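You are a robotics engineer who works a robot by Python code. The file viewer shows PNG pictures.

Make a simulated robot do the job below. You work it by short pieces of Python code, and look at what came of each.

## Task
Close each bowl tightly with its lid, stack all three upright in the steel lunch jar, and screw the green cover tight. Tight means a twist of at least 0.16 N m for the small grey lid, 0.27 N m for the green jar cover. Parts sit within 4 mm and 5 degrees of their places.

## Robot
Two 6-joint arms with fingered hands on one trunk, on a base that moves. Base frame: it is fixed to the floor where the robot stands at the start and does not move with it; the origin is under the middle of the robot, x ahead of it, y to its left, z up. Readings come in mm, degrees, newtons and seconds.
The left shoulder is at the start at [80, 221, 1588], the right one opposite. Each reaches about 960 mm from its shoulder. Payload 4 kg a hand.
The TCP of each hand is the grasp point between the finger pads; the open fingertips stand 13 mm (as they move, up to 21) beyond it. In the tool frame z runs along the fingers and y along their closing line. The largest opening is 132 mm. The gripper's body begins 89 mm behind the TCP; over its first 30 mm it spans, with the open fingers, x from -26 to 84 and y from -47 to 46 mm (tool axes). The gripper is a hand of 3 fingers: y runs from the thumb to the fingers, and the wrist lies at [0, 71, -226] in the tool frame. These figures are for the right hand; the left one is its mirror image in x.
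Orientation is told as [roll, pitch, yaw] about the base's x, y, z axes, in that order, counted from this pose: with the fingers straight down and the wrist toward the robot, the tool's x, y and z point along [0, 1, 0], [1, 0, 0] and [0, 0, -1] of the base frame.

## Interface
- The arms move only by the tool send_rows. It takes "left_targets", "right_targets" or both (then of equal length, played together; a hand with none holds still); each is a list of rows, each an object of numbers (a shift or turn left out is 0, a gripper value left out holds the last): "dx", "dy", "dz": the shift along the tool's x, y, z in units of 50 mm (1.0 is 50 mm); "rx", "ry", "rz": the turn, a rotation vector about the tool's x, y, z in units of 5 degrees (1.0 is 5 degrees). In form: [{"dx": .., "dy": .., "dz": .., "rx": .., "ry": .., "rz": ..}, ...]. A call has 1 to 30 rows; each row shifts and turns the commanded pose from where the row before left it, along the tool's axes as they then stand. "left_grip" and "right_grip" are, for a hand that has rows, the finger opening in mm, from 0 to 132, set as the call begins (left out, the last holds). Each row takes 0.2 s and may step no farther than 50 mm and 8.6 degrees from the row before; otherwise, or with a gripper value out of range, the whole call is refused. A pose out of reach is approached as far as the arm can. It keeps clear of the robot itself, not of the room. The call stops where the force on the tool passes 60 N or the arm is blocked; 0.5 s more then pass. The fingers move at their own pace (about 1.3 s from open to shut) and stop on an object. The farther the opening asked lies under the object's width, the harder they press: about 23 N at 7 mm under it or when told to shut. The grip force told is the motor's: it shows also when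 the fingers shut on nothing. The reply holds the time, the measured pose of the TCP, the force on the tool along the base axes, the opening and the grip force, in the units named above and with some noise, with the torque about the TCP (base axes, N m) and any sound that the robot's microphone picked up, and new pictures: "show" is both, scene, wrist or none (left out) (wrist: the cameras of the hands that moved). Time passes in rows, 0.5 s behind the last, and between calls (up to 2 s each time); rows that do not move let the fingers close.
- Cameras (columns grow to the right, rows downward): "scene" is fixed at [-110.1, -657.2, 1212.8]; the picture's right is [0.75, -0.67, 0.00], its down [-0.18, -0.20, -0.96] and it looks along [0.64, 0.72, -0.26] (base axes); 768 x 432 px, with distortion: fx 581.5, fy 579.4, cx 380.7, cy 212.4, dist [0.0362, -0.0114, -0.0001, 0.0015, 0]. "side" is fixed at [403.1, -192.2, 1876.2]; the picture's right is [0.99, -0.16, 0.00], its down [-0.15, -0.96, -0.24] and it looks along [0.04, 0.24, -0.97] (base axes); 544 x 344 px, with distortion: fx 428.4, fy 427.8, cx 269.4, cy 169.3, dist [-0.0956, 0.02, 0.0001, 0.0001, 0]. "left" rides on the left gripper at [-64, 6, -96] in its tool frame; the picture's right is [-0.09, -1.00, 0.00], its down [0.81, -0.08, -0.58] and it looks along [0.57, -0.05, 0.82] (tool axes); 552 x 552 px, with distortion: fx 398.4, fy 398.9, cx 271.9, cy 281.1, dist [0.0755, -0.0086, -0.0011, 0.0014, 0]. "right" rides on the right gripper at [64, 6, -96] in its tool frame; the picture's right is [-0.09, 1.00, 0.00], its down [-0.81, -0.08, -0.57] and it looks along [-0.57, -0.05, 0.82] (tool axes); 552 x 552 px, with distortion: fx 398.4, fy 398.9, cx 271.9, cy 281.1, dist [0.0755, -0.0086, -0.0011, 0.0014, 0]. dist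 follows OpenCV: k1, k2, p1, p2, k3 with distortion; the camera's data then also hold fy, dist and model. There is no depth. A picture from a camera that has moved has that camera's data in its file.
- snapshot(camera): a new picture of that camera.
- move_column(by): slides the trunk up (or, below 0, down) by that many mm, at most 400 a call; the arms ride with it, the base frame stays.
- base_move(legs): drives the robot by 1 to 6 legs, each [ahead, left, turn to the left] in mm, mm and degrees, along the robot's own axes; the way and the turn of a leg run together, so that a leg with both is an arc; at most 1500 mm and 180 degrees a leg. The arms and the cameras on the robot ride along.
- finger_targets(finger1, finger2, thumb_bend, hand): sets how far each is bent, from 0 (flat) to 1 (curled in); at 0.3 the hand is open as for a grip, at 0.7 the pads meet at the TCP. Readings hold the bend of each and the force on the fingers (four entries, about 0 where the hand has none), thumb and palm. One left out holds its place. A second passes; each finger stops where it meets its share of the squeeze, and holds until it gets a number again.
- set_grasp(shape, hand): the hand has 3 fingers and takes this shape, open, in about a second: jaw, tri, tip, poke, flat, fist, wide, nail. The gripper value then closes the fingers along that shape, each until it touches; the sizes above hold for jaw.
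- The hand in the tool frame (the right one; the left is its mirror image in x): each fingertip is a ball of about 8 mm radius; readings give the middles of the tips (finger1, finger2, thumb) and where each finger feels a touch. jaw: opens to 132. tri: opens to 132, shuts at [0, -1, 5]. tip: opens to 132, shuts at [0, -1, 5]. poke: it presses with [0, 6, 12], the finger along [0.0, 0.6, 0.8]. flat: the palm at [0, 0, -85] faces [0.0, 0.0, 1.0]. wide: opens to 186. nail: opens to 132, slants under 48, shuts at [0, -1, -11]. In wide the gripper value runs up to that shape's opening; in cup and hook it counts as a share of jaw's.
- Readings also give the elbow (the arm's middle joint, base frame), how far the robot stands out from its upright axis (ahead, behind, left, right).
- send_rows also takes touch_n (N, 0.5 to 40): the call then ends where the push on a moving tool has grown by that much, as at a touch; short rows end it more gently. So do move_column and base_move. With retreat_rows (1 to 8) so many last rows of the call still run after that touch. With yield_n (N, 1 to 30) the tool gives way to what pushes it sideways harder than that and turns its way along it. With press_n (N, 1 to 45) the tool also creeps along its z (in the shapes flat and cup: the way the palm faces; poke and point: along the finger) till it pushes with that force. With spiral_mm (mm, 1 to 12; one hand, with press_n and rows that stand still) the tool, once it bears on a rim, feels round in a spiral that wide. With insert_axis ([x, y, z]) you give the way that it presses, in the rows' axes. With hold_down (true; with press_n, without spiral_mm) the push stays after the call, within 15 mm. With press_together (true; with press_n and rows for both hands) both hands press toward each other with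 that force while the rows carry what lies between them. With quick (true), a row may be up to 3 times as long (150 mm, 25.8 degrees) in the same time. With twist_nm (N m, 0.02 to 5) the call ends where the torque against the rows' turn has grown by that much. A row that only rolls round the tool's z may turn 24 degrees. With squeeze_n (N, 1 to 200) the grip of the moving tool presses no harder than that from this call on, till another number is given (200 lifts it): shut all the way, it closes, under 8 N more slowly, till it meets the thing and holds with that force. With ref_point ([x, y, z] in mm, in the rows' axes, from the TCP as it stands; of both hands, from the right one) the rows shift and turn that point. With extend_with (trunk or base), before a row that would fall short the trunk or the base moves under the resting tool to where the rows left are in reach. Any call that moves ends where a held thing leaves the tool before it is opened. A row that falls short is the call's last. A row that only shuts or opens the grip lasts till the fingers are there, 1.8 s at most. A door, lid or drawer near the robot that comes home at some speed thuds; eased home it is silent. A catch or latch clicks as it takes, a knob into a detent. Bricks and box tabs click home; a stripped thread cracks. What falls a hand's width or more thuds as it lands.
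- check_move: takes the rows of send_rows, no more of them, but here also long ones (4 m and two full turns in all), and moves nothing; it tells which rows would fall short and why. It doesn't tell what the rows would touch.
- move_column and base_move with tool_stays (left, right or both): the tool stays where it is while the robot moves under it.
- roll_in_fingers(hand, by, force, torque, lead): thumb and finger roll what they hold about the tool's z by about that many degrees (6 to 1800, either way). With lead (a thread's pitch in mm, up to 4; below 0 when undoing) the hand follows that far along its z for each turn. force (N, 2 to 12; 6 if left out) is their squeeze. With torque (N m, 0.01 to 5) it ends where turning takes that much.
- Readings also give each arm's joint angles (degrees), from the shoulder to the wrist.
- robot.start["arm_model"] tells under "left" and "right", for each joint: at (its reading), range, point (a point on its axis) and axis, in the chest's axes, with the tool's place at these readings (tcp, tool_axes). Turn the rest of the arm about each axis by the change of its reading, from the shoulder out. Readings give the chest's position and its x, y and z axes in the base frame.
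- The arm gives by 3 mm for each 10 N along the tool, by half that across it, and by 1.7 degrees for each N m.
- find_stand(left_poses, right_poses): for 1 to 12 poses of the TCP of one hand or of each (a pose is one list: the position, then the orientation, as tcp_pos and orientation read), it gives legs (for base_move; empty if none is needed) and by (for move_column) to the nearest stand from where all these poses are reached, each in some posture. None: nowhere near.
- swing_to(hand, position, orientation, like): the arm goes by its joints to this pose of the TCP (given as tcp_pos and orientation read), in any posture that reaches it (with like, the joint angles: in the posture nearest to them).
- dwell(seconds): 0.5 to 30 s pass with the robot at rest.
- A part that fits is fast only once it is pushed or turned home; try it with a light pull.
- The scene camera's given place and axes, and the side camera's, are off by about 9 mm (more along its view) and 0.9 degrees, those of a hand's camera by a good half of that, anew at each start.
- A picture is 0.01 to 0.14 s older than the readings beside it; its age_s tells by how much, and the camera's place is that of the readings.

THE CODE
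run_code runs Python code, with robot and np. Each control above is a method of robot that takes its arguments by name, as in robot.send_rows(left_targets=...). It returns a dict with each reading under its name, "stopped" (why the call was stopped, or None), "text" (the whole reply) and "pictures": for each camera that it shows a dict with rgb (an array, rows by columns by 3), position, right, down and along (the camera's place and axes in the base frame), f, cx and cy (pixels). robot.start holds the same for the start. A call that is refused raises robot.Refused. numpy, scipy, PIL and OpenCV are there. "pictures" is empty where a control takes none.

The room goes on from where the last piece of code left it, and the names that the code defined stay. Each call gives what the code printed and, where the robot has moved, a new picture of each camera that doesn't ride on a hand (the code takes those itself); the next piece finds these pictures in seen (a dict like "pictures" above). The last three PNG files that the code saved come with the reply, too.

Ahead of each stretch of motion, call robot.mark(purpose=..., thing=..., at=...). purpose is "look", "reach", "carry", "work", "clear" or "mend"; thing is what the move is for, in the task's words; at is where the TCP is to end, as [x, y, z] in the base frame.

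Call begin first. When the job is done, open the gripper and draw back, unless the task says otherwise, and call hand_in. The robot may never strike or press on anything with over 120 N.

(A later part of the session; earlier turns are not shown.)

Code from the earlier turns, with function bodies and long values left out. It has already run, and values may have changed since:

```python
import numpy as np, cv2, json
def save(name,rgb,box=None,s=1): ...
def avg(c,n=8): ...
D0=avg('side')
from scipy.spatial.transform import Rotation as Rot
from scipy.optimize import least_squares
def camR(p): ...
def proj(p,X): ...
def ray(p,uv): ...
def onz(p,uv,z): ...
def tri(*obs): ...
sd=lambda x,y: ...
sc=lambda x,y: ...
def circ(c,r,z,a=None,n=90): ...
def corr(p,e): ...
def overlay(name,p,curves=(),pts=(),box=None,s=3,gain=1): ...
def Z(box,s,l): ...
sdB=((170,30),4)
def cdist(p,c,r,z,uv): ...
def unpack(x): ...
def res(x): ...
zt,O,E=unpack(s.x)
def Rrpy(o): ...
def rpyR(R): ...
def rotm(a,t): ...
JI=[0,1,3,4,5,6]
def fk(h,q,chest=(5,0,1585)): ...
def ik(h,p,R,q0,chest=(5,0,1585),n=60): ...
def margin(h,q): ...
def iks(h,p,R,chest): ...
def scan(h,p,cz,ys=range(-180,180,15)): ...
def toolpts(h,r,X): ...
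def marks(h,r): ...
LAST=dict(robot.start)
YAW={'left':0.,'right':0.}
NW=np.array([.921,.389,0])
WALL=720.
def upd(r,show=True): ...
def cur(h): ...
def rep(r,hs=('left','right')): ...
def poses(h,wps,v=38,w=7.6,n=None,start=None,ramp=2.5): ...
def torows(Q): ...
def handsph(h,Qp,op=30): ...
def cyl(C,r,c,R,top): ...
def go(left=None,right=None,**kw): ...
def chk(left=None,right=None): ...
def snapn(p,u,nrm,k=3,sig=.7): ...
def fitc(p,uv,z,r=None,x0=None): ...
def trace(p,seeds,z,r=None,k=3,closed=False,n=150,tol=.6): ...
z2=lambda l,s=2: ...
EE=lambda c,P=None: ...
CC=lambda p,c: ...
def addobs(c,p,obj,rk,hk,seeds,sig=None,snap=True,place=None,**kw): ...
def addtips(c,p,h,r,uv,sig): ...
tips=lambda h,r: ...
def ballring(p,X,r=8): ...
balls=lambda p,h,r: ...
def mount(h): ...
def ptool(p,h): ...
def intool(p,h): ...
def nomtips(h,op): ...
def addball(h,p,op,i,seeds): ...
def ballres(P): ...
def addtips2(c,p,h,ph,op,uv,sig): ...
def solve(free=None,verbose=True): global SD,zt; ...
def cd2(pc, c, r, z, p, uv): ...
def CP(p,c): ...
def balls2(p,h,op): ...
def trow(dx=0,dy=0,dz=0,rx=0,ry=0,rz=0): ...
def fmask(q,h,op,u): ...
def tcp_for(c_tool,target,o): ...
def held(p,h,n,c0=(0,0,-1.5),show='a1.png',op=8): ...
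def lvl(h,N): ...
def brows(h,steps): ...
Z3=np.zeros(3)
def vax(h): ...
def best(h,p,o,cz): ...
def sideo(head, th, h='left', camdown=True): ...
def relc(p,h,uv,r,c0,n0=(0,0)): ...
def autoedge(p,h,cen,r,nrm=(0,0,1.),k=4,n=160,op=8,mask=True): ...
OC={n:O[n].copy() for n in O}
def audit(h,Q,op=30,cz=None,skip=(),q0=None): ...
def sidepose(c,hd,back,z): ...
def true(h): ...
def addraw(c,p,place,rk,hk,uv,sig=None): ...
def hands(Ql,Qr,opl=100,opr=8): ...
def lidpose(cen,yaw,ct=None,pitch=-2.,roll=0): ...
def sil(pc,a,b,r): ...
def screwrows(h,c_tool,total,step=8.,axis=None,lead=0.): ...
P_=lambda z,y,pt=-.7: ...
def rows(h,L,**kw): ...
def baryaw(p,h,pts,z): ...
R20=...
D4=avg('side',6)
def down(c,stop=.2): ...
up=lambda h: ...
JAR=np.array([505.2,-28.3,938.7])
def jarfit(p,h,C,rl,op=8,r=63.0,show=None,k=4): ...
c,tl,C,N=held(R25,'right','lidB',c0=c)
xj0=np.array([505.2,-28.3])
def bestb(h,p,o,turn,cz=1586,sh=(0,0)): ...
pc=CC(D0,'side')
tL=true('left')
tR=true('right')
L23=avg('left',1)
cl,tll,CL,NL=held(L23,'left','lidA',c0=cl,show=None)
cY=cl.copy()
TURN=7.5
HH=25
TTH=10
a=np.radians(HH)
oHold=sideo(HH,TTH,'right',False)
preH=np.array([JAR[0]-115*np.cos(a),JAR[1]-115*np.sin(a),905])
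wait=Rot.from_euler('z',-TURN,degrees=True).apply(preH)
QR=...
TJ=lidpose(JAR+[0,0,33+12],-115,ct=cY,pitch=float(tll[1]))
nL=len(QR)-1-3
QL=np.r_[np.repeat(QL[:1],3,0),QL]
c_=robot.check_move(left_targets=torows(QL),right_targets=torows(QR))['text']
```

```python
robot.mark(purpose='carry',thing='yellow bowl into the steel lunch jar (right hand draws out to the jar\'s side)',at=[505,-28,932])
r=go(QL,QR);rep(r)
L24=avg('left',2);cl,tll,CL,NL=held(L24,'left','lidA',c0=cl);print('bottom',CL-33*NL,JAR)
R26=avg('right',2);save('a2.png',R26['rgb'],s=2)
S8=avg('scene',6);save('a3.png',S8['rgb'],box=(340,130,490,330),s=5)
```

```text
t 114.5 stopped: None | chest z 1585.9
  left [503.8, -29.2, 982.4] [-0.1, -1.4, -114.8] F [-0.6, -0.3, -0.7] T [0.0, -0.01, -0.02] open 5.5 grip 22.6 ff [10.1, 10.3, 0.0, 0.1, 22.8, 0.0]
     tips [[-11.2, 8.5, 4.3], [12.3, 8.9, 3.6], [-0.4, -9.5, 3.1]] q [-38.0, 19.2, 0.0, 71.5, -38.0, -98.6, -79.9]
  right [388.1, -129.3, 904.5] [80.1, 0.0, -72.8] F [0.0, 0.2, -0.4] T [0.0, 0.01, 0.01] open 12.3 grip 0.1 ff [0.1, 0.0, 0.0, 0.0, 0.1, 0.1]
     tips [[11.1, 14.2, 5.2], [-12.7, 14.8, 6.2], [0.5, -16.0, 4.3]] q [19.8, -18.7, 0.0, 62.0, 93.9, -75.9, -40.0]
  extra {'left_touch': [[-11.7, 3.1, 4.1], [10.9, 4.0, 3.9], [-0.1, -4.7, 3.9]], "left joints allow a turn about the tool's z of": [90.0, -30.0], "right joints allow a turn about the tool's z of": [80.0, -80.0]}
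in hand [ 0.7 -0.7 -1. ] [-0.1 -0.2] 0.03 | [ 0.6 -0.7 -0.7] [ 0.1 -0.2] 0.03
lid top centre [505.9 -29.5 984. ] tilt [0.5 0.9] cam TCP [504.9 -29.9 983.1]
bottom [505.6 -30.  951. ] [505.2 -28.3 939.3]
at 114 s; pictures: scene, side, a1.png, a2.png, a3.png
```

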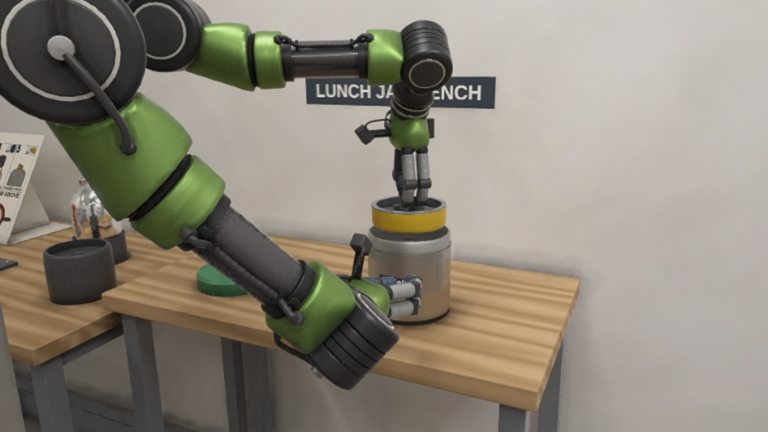

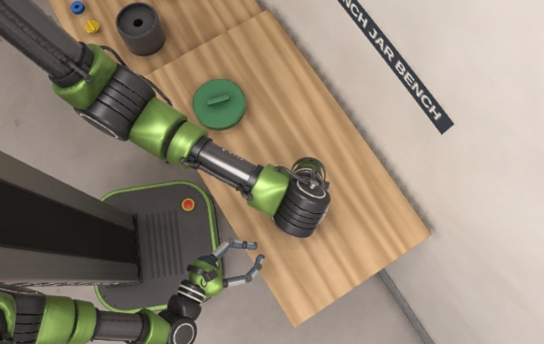

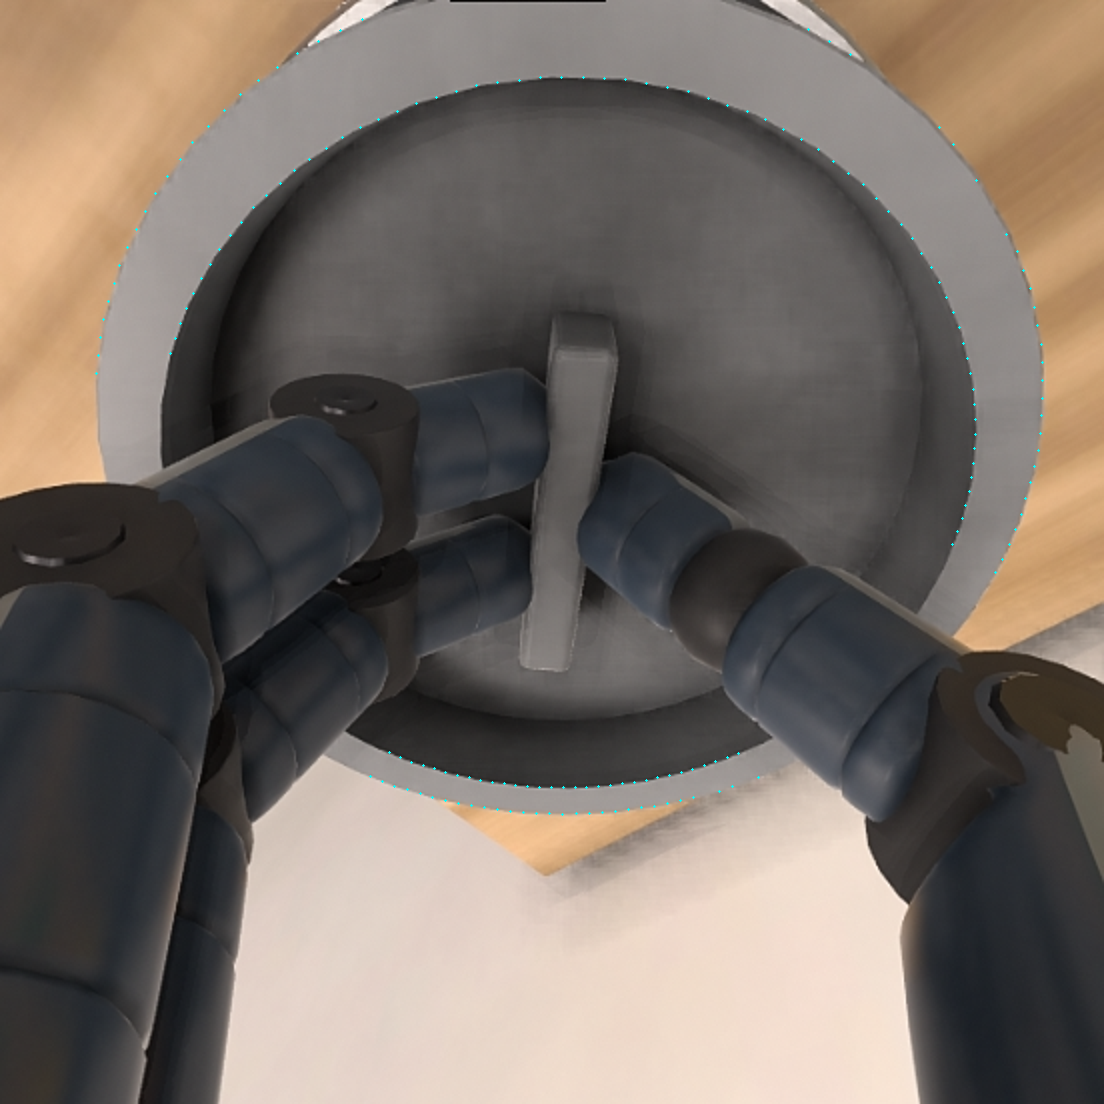

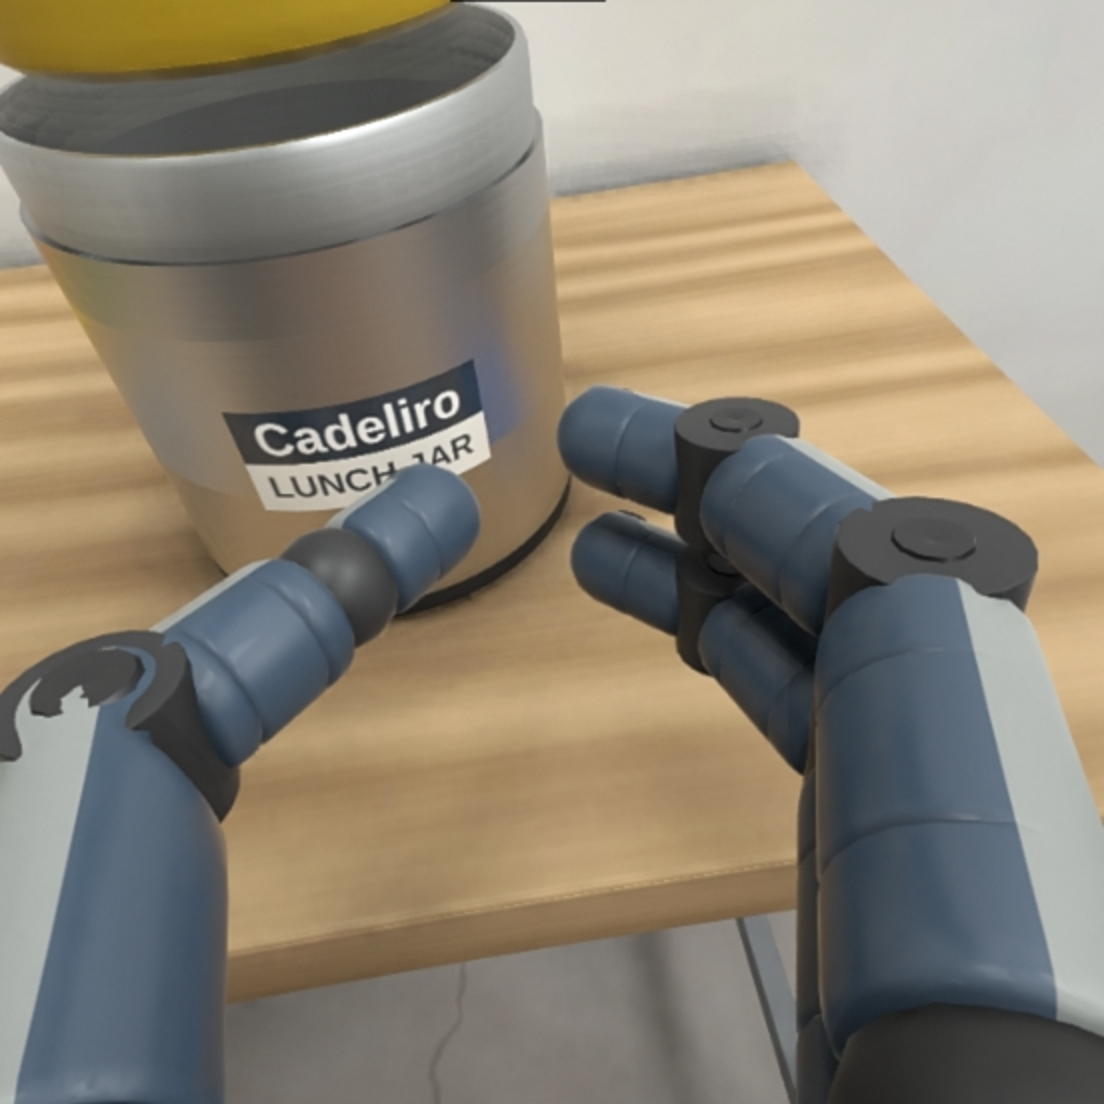

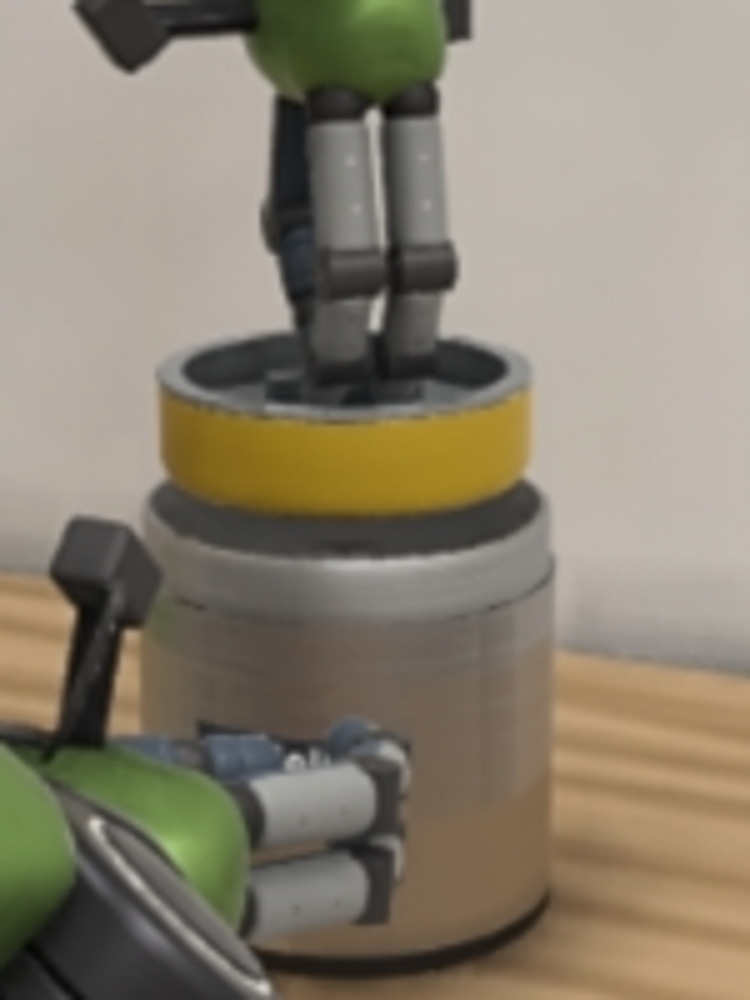

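```python
rv=lvl('left',NL);d=np.array([505.1,-28.4])-CL[:2]
r=rows('left',brows('left',[((*(d/2),-3),rv/2)]*2+[((0,0,-5),Z3)]*7+[((0,0,-2.5),Z3)]*6),touch_n=2.5)
L25=avg('left',2);cl,tll,CL,NL=held(L25,'left','lidA',c0=cl);xj=jarfit(L25,'left',CL,60,show='a1.png',k=3)
R27=avg('right',2);save('a2.png',R27['rgb'],box=(0,0,320,200),s=4)
```

```text
t 117.7 stopped: stopped in row 14 (left hand): the force on the tool changed by as much as was asked; the commanded pose now lies on the row's line, as far along as the tool got | chest z 1585.8
  left [505.1, -28.8, 934.0] [0.2, -0.2, -114.8] F [0.3, -0.1, -0.7] T [0.0, 0.02, 0.0] open 5.6 grip 23.0 ff [10.4, 10.5, 0.0, 0.0, 23.6, 0.0]
     tips [[-11.2, 8.5, 4.3], [12.3, 8.9, 3.6], [-0.4, -9.5, 3.1]] q [-38.4, 20.8, 0.0, 60.7, -38.6, -91.9, -74.0]
  extra {'left_touch': [[-12.8, 3.7, 3.2], [11.3, 3.5, 3.8], [0.3, -5.2, 4.9]], "left joints allow a turn about the tool's z of": [90.0, -260.0], 'stopped in row 14 (left hand)': "the force on the tool changed by as much as was asked; the commanded pose now lies on the row's line, as far along as the tool got"}
in hand [ 0.7 -0.8 -1. ] [-0.1 -0.2] 0.03 | [ 1.  -0.8 -0.6] [-0.2 -0.2] 0.04
lid top centre [507.  -28.2 936.3] tilt [0.1 0.1] cam TCP [506.1 -28.6 935.4]
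jar seen at [506.8 -28.9 939.4] 128 pts, median 0.11
at 118 s; pictures: scene, side, a1.png, a2.png
```

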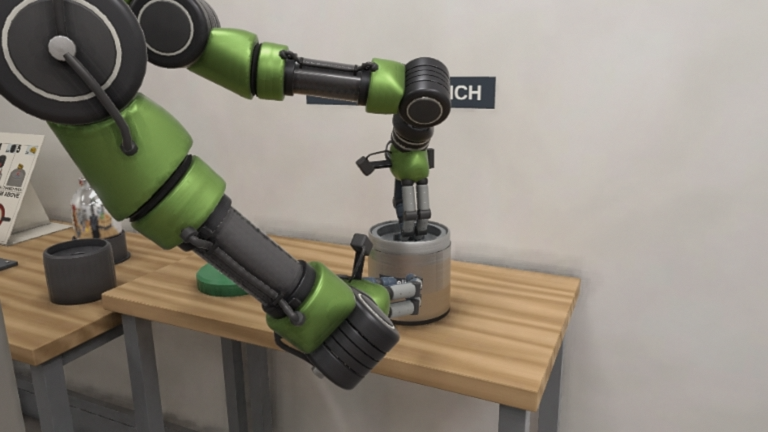

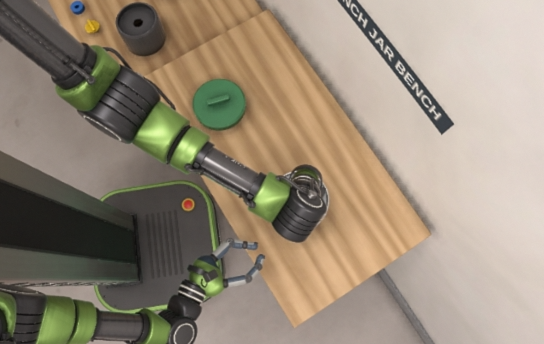

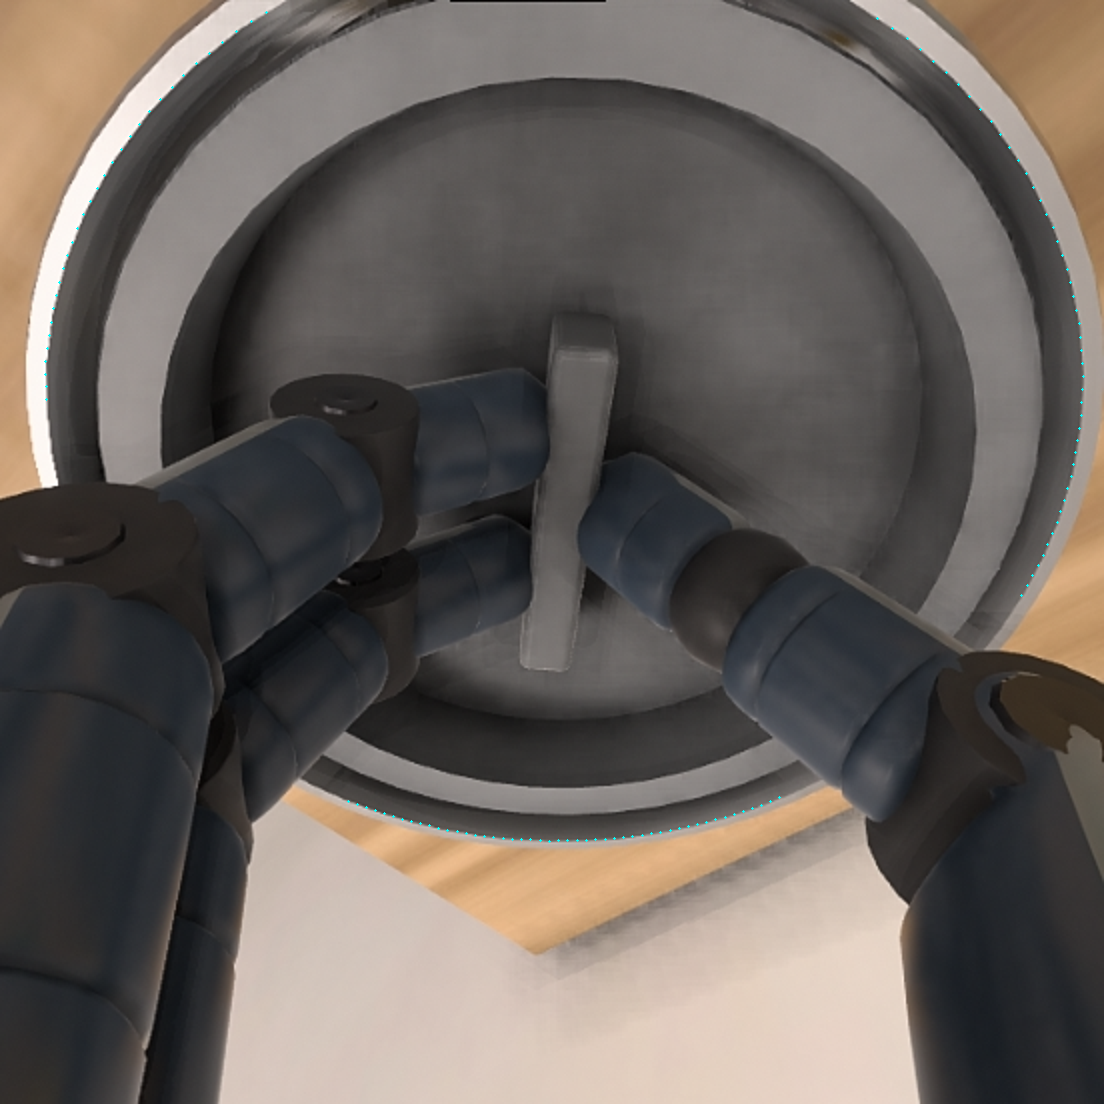

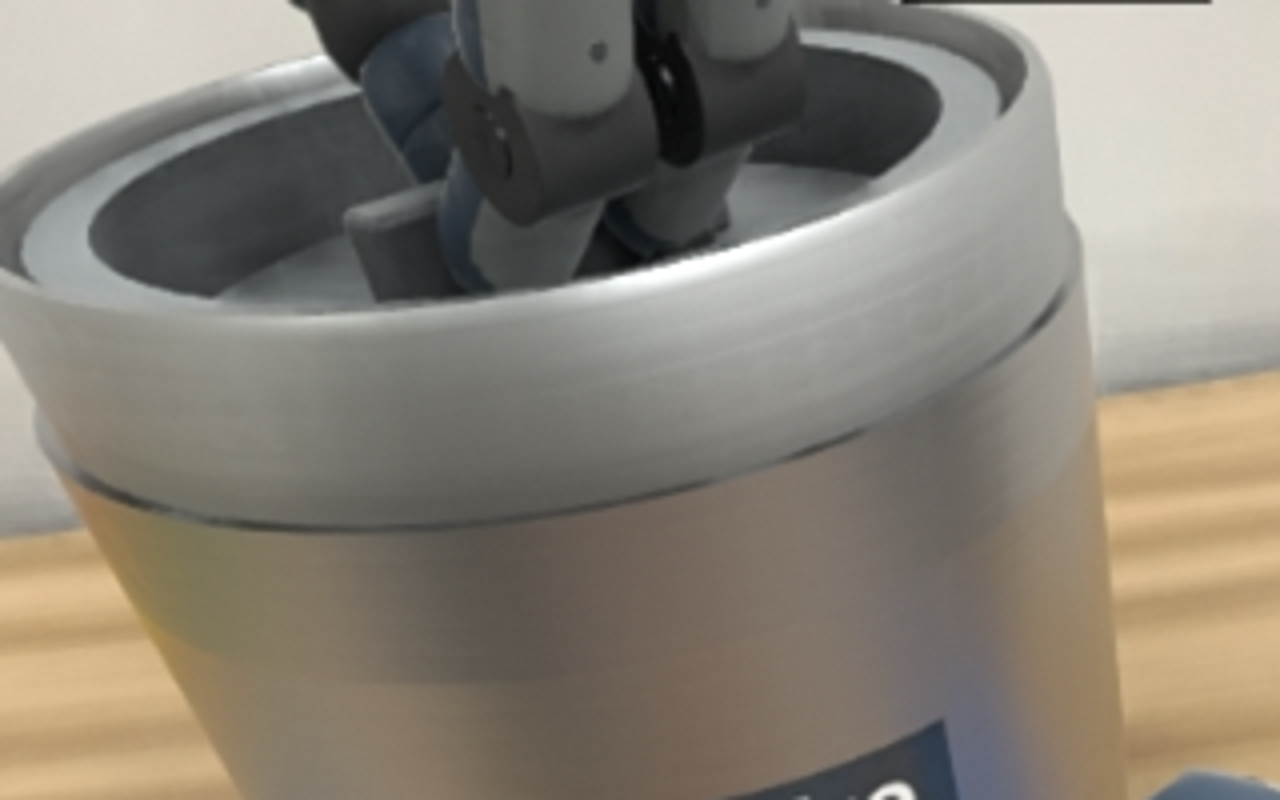

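```python
YLJ=CL.copy()
robot.mark(purpose='clear',thing='yellow bowl in the steel lunch jar',at=[505,-28,972])
r=rows('left',[trow(),trow(0,0,-6),trow(0,0,-15),trow(0,0,-16)],left_grip=20)
L26=avg('left',2);t,R=ptool(L26,'left');cl,tll,CL,NL=held(L26,'left','lidA',c0=R.T@(YLJ-t),op=20,show=None);xj=jarfit(L26,'left',None,60,op=20,show='a1.png',k=3)
if r['left_tcp_pos'][2]>965 and abs(CL[2]-YLJ[2])<3:
    robot.mark(purpose='reach',thing='green cover (left hand) and steel lunch jar (right hand)',at=[353,281,840])
    r=upd(robot.base_move(legs=[[0,0,TURN]]));rep(r);print(r['robot x, y, heading'],r['chest position'],r['chest axes'])
    for h in YAW: YAW[h]=cur(h)[5]
    print(YAW)
```

```text
t 119.9 stopped: None | chest z 1585.9
  left [503.7, -27.3, 972.3] [0.2, -0.2, -114.8] F [0.0, 0.5, 1.0] T [0.03, 0.02, -0.02] open 21.9 grip 0.0 ff [0.0, 0.0, 0.0, 0.0, 0.1, 0.0]
     tips [[-12.5, 17.6, 5.2], [12.1, 16.8, 4.4], [0.2, -19.2, 3.4]] q [-38.5, 19.2, 0.0, 69.4, -38.9, -97.4, -78.3]
  extra {"left joints allow a turn about the tool's z of": [90.0, -40.0]}
in hand [ 1.9 -1.  36. ] [-0.2 -0.2] 0.03 | [ 2.2 -1.  36.5] [-0.3 -0.2] 0.04
lid top centre [506.1 -27.7 936.8] tilt [-0.  -0.1] cam TCP [503.9 -27.7 972.8]
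jar seen at [506.3 -28.4 939.9] 128 pts, median 0.09
t 121.1 stopped: None | chest z 1586.2
  left [501.7, 37.7, 970.6] [0.1, -0.2, -107.3] F [0.1, -0.2, 0.0] T [-0.02, 0.01, 0.01] open 21.9 grip 0.1 ff [0.1, 0.0, 0.0, 0.1, 0.0, 0.0]
     tips [[-12.5, 17.6, 5.2], [12.1, 16.8, 4.4], [0.2, -19.2, 3.4]] q [-38.5, 19.2, 0.0, 69.4, -38.9, -97.4, -78.3]
  right [400.2, -79.3, 903.5] [80.1, 0.1, -65.3] F [0.2, -0.4, -0.1] T [0.03, 0.02, 0.01] open 12.3 grip 0.0 ff [0.0, 0.0, 0.0, 0.1, 0.1, 0.0]
     tips [[11.1, 14.2, 5.2], [-12.7, 14.8, 6.2], [0.5, -16.0, 4.3]] q [19.8, -18.7, 0.0, 62.0, 94.0, -75.9, -40.0]
[4.0, 0.8, 7.5] [2.6, -0.9, 1586.2] [[0.9915, 0.1298, -0.0011], [-0.1298, 0.9915, 0.0014], [0.0013, -0.0012, 1.0]]
{'left': np.float64(-107.29999999999998), 'right': np.float64(-65.30000000000001)}
at 121 s; pictures: scene, side, a1.png
```

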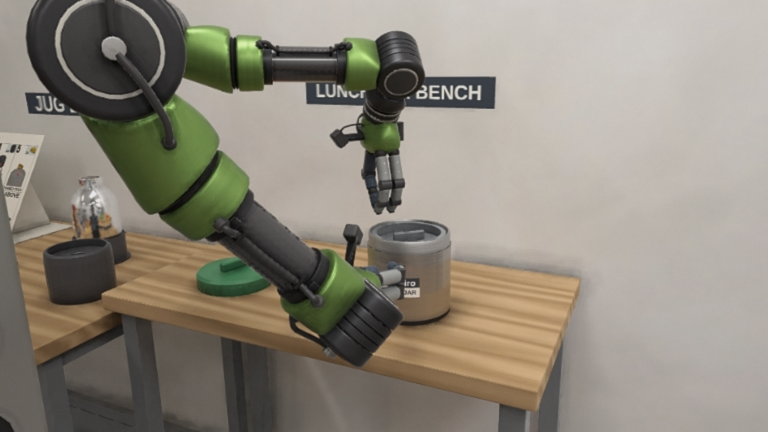

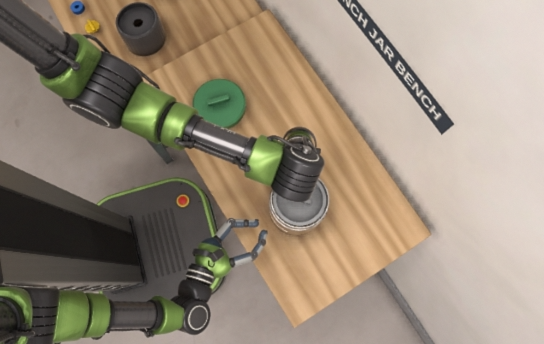

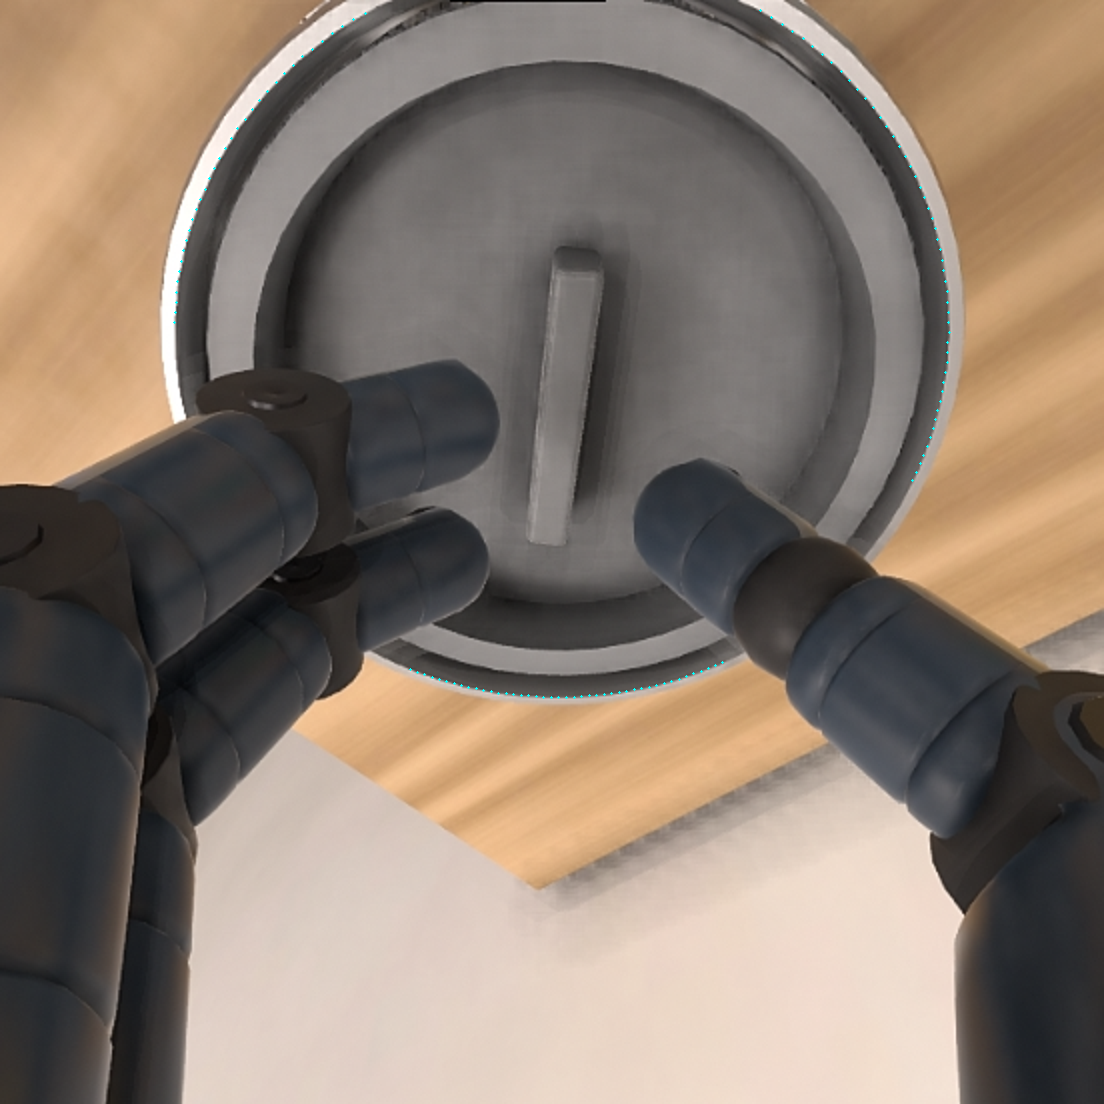

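```python
r=upd(robot.set_grasp(shape='wide',hand='right'));rep(r,['right'])
def audit(h,Q,op=30,skip=(),q0=None,quiet=False):
    Rc=np.array(LAST['chest axes']).T;u,_,vt=np.linalg.svd(Rc);Rc=u@vt;c0=np.array(LAST['chest position'])
    q=np.array(LAST[h+'_joint angles'])[JI] if q0 is None else q0;ms=[];el=[];cl={};dq=0
    for i,p in enumerate(Q):
        q1,ok=ik(h,Rc.T@(p[:3]-c0),Rc.T@Rrpy(p[3:]),q,np.array([0,0,-4.]));ms.append(int(margin(h,q1)) if ok else -99);el.append(q1[2])
        if i: dq=max(dq,np.abs(q1-q).max())
        q=q1;C,r=handsph(h,p,op);d={'wall':(WALL-C@NW-r).min(),'table':(C[:,2]-r-803.5).min()}
        for n in OC:
            if n not in skip: d[n]=cyl(C,r,OC[n],OC[n][2],zt+OC[n][3]+(16 if n=='green' else 0))
        for k in d: cl[k]=min(cl.get(k,1e9),d[k])
    print(h,len(Q)-1,'rows; margins',ms,'q end',q.round(0),'max dq',int(dq),'min elbow',int(min(el)));print('   clear',{k:int(v) for k,v in cl.items() if v<60});return q
tL=true('left');tR=true('right');print(tL,tR);audit('left',[tL]);print(LAST['left_joint angles'])
D5=avg('side',6);S9=avg('scene',6);pc=CC(D5,'side');A=onz(pc,Z(*sdB,[(151,292),(236,268)]),840);d=A[1]-A[0];print(A.mean(0),np.degrees(np.arctan2(d[1],d[0])))
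QL=poses('left',[(470,120,950,0,-2,-85),(425,195,885,0,-4,-40),(385,245,872,0,-3,20),(353,281,866,0,0,97.8)],start=tL,w=8.4);ql=audit('left',QL,op=26)
R28=avg('right',2);save('a1.png',R28['rgb'],s=2)
pc=CC(S9,'scene');overlay('a2.png',pc,[circ(O['green'],70.9,zt),circ(O['green'],70.9,zt+19),circ(O['green'],64,zt+23)],box=(185,240,285,310),s=10)
```

```text
t 122.0 stopped: None | chest z 1585.3
  right [400.3, -78.1, 904.7] [80.1, 0.0, -65.3] F [-0.4, 0.2, -0.6] T [-0.02, -0.02, 0.0] open 183.4 grip 0.2 ff [0.1, 0.1, 0.0, 0.0, 0.0, 0.1]
     tips [[11.9, 100.5, -10.5], [-12.2, 101.1, -11.3], [-0.3, -100.0, -12.3]] q [19.8, -18.7, 0.0, 62.0, 93.9, -75.9, -40.0]
[ 503.3   37.7  970.7    0.1   -0.3 -107.3] [400.8 -78.5 904.8  80.2   0.  -65.3]
left 0 rows; margins [17] q end [-38.  20.  69. -39. -97. -79.] max dq 0 min elbow 68
   clear {'jar': 19}
[-38.5, 19.2, 0.0, 69.4, -38.9, -97.4, -78.3]
[352.  282.3 840. ] 7.8919397710664745
left 27 rows; margins [17, 16, 13, 11, 9, 7, 6, 6, 6, 5, 3, 2, 1, 0, 0, 0, 1, 1, 3, 4, 6, 8, 11, 14, 17, 21, 24, 25] q end [ 15.  -7.  84.  38. -89.  71.] max dq 6 min elbow 68
   clear {'table': 49, 'jar': 16, 'green': 13}
at 122 s; pictures: scene, side, a1.png, a2.png
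```

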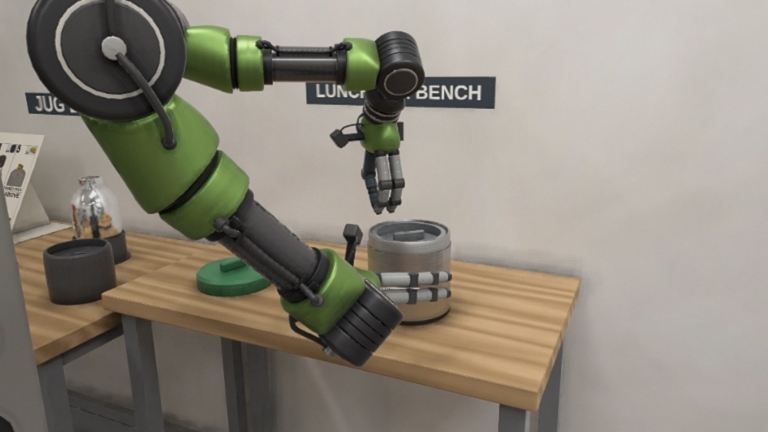

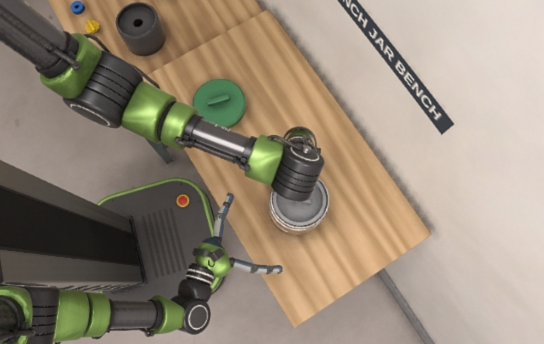

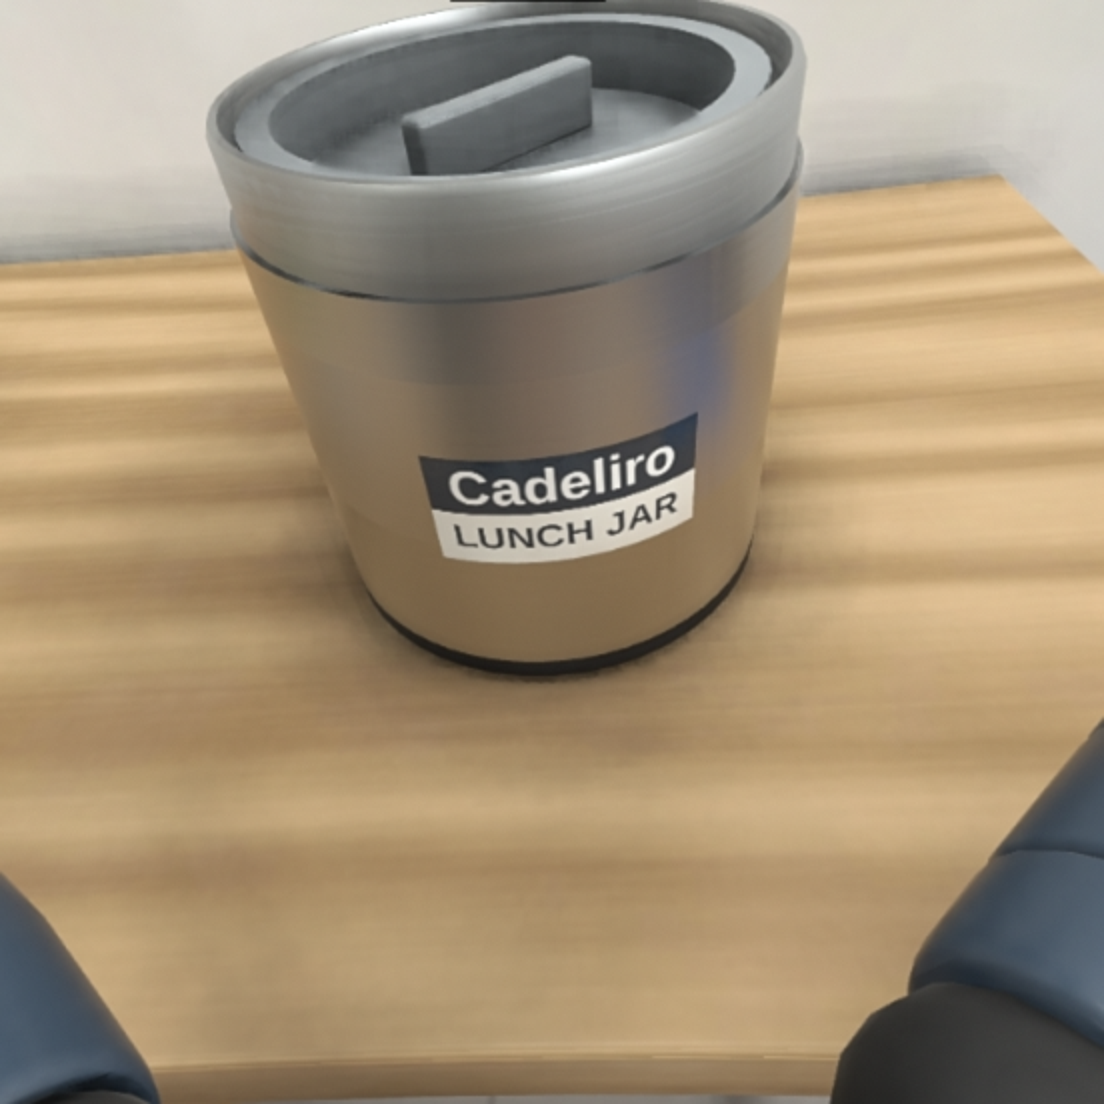

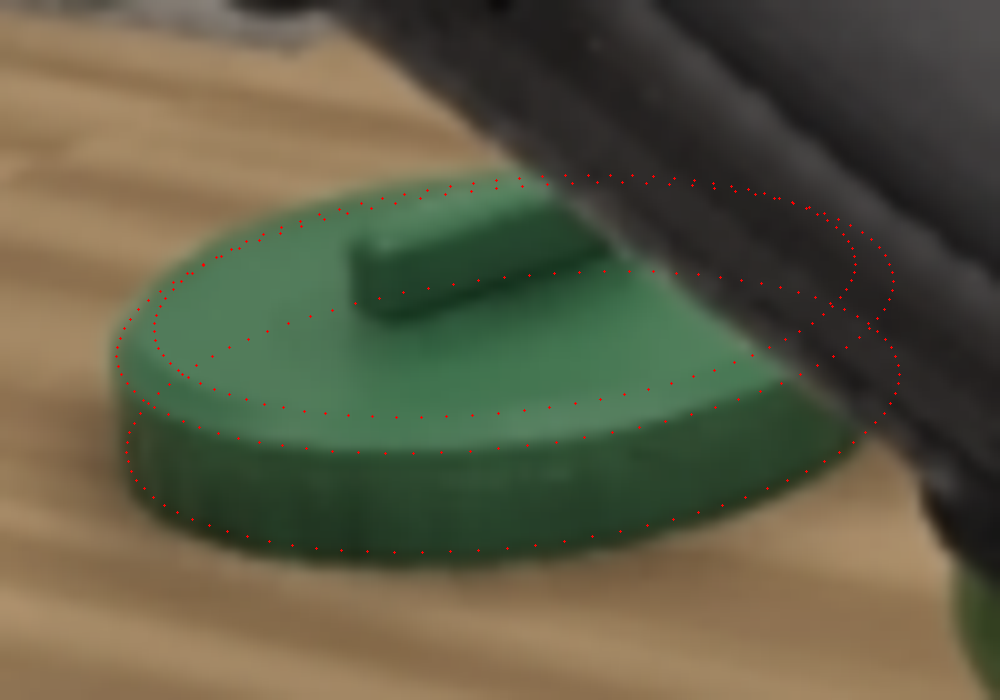

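```python
pc=CC(R28,'right');jb=sil(pc,(231,222),(803,160),68.0);print('jar by silhouette',jb)
uv=trace(pc,z2([(380,612),(440,654),(540,674),(650,652),(735,588)]),zt,k=2);print('base ring',fitc(pc,uv,zt,68.0))
a=np.radians(HH);hold=np.array([505.3-10*np.cos(a),-28.4-10*np.sin(a),888])
QL=poses('left',[(480,112,950,0,-2,-88),(445,170,868,0,-4,-48),(400,228,862,0,-4,15),(352.5,281.5,866,0,0,97.8)],start=tL,w=8.4);ql=audit('left',QL,op=26)
QR=poses('right',[(*hold,*oHold)],start=tR,n=14);QR=np.r_[np.repeat(QR[:1],5,0),QR];QR=np.r_[QR,np.repeat(QR[-1:],len(QL)-len(QR),0)]
audit('right',QR,op=183);print(min(hands(a_,[b],opl=26,opr=183) for a_,b in zip(QL,QR)))
c_=robot.check_move(left_targets=torows(QL),right_targets=torows(QR))['text'];print(c_)
if 'fall short' not in c_ and np.linalg.norm(jb-JAR[:2])<5:
    r=go(QL,QR,left_grip=28);rep(r)
    L27=avg('left',2);save('a1.png',L27['rgb'],s=2);R29=avg('right',2);save('a2.png',R29['rgb'],s=2);print(true('left'),true('right'))
```

```text
jar by silhouette [505.3 -29.1]
base ring [503.9 -29.2  68. ]
left 27 rows; margins [17, 16, 14, 12, 10, 10, 11, 11, 11, 9, 7, 6, 5, 4, 3, 4, 4, 5, 6, 7, 9, 11, 13, 15, 18, 21, 24, 25] q end [ 15.  -7.  84.  38. -89.  71.] max dq 7 min elbow 60
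   clear {'table': 44, 'jar': 16, 'green': 8}
right 27 rows; margins [39, 39, 39, 39, 39, 39, 39, 40, 42, 43, 44, 45, 46, 47, 48, 48, 47, 46, 44, 43, 43, 43, 43, 43, 43, 43, 43, 43] q end [  3.  -3.  46. 107. -65. -43.] max dq 1 min elbow 45
   clear {'table': 52, 'jar': 11}
95.4
every row is in reach
left fingertips at the last pose, as now bent (base frame): [[361.0, 301.0, 861.0], [338.0, 297.0, 861.0], [354.0, 263.0, 862.0]]
right fingertips at the last pose, as now bent (base frame): [[531.0, -126.0, 901.0], [527.0, -129.0, 877.0], [443.0, 53.0, 889.0]]
t 128.4 stopped: None | chest z 1585.8
  left [351.4, 281.9, 866.0] [-0.3, 0.1, 97.8] F [-0.5, 0.5, 0.4] T [0.04, -0.03, 0.01] open 29.8 grip 0.1 ff [0.1, 0.1, 0.0, 0.1, 0.0, 0.0]
     tips [[-12.5, 22.2, 5.7], [12.2, 21.7, 5.0], [-0.1, -23.3, 4.1]] q [15.5, -7.2, 0.0, 83.8, 38.5, -88.9, 69.7]
  right [495.3, -32.2, 887.9] [80.1, 0.1, -65.0] F [0.5, -0.3, 0.2] T [0.01, 0.02, 0.05] open 185.6 grip 0.1 ff [0.0, 0.1, 0.0, 0.1, 0.0, 0.1]
     tips [[11.9, 102.7, -12.2], [-12.1, 100.5, -11.9], [1.0, -103.5, -14.9]] q [2.8, -2.7, 0.0, 43.9, 107.7, -65.4, -44.3]
  extra {"left joints allow a turn about the tool's z of": [80.0, -80.0], "right joints allow a turn about the tool's z of": [20.0, -80.0]}
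[352.7 281.3 867.8  -0.2   0.   97.7] [495.4 -32.  888.5  80.1   0.1 -64.9]
at 128 s; pictures: scene, side, a1.png, a2.png
```

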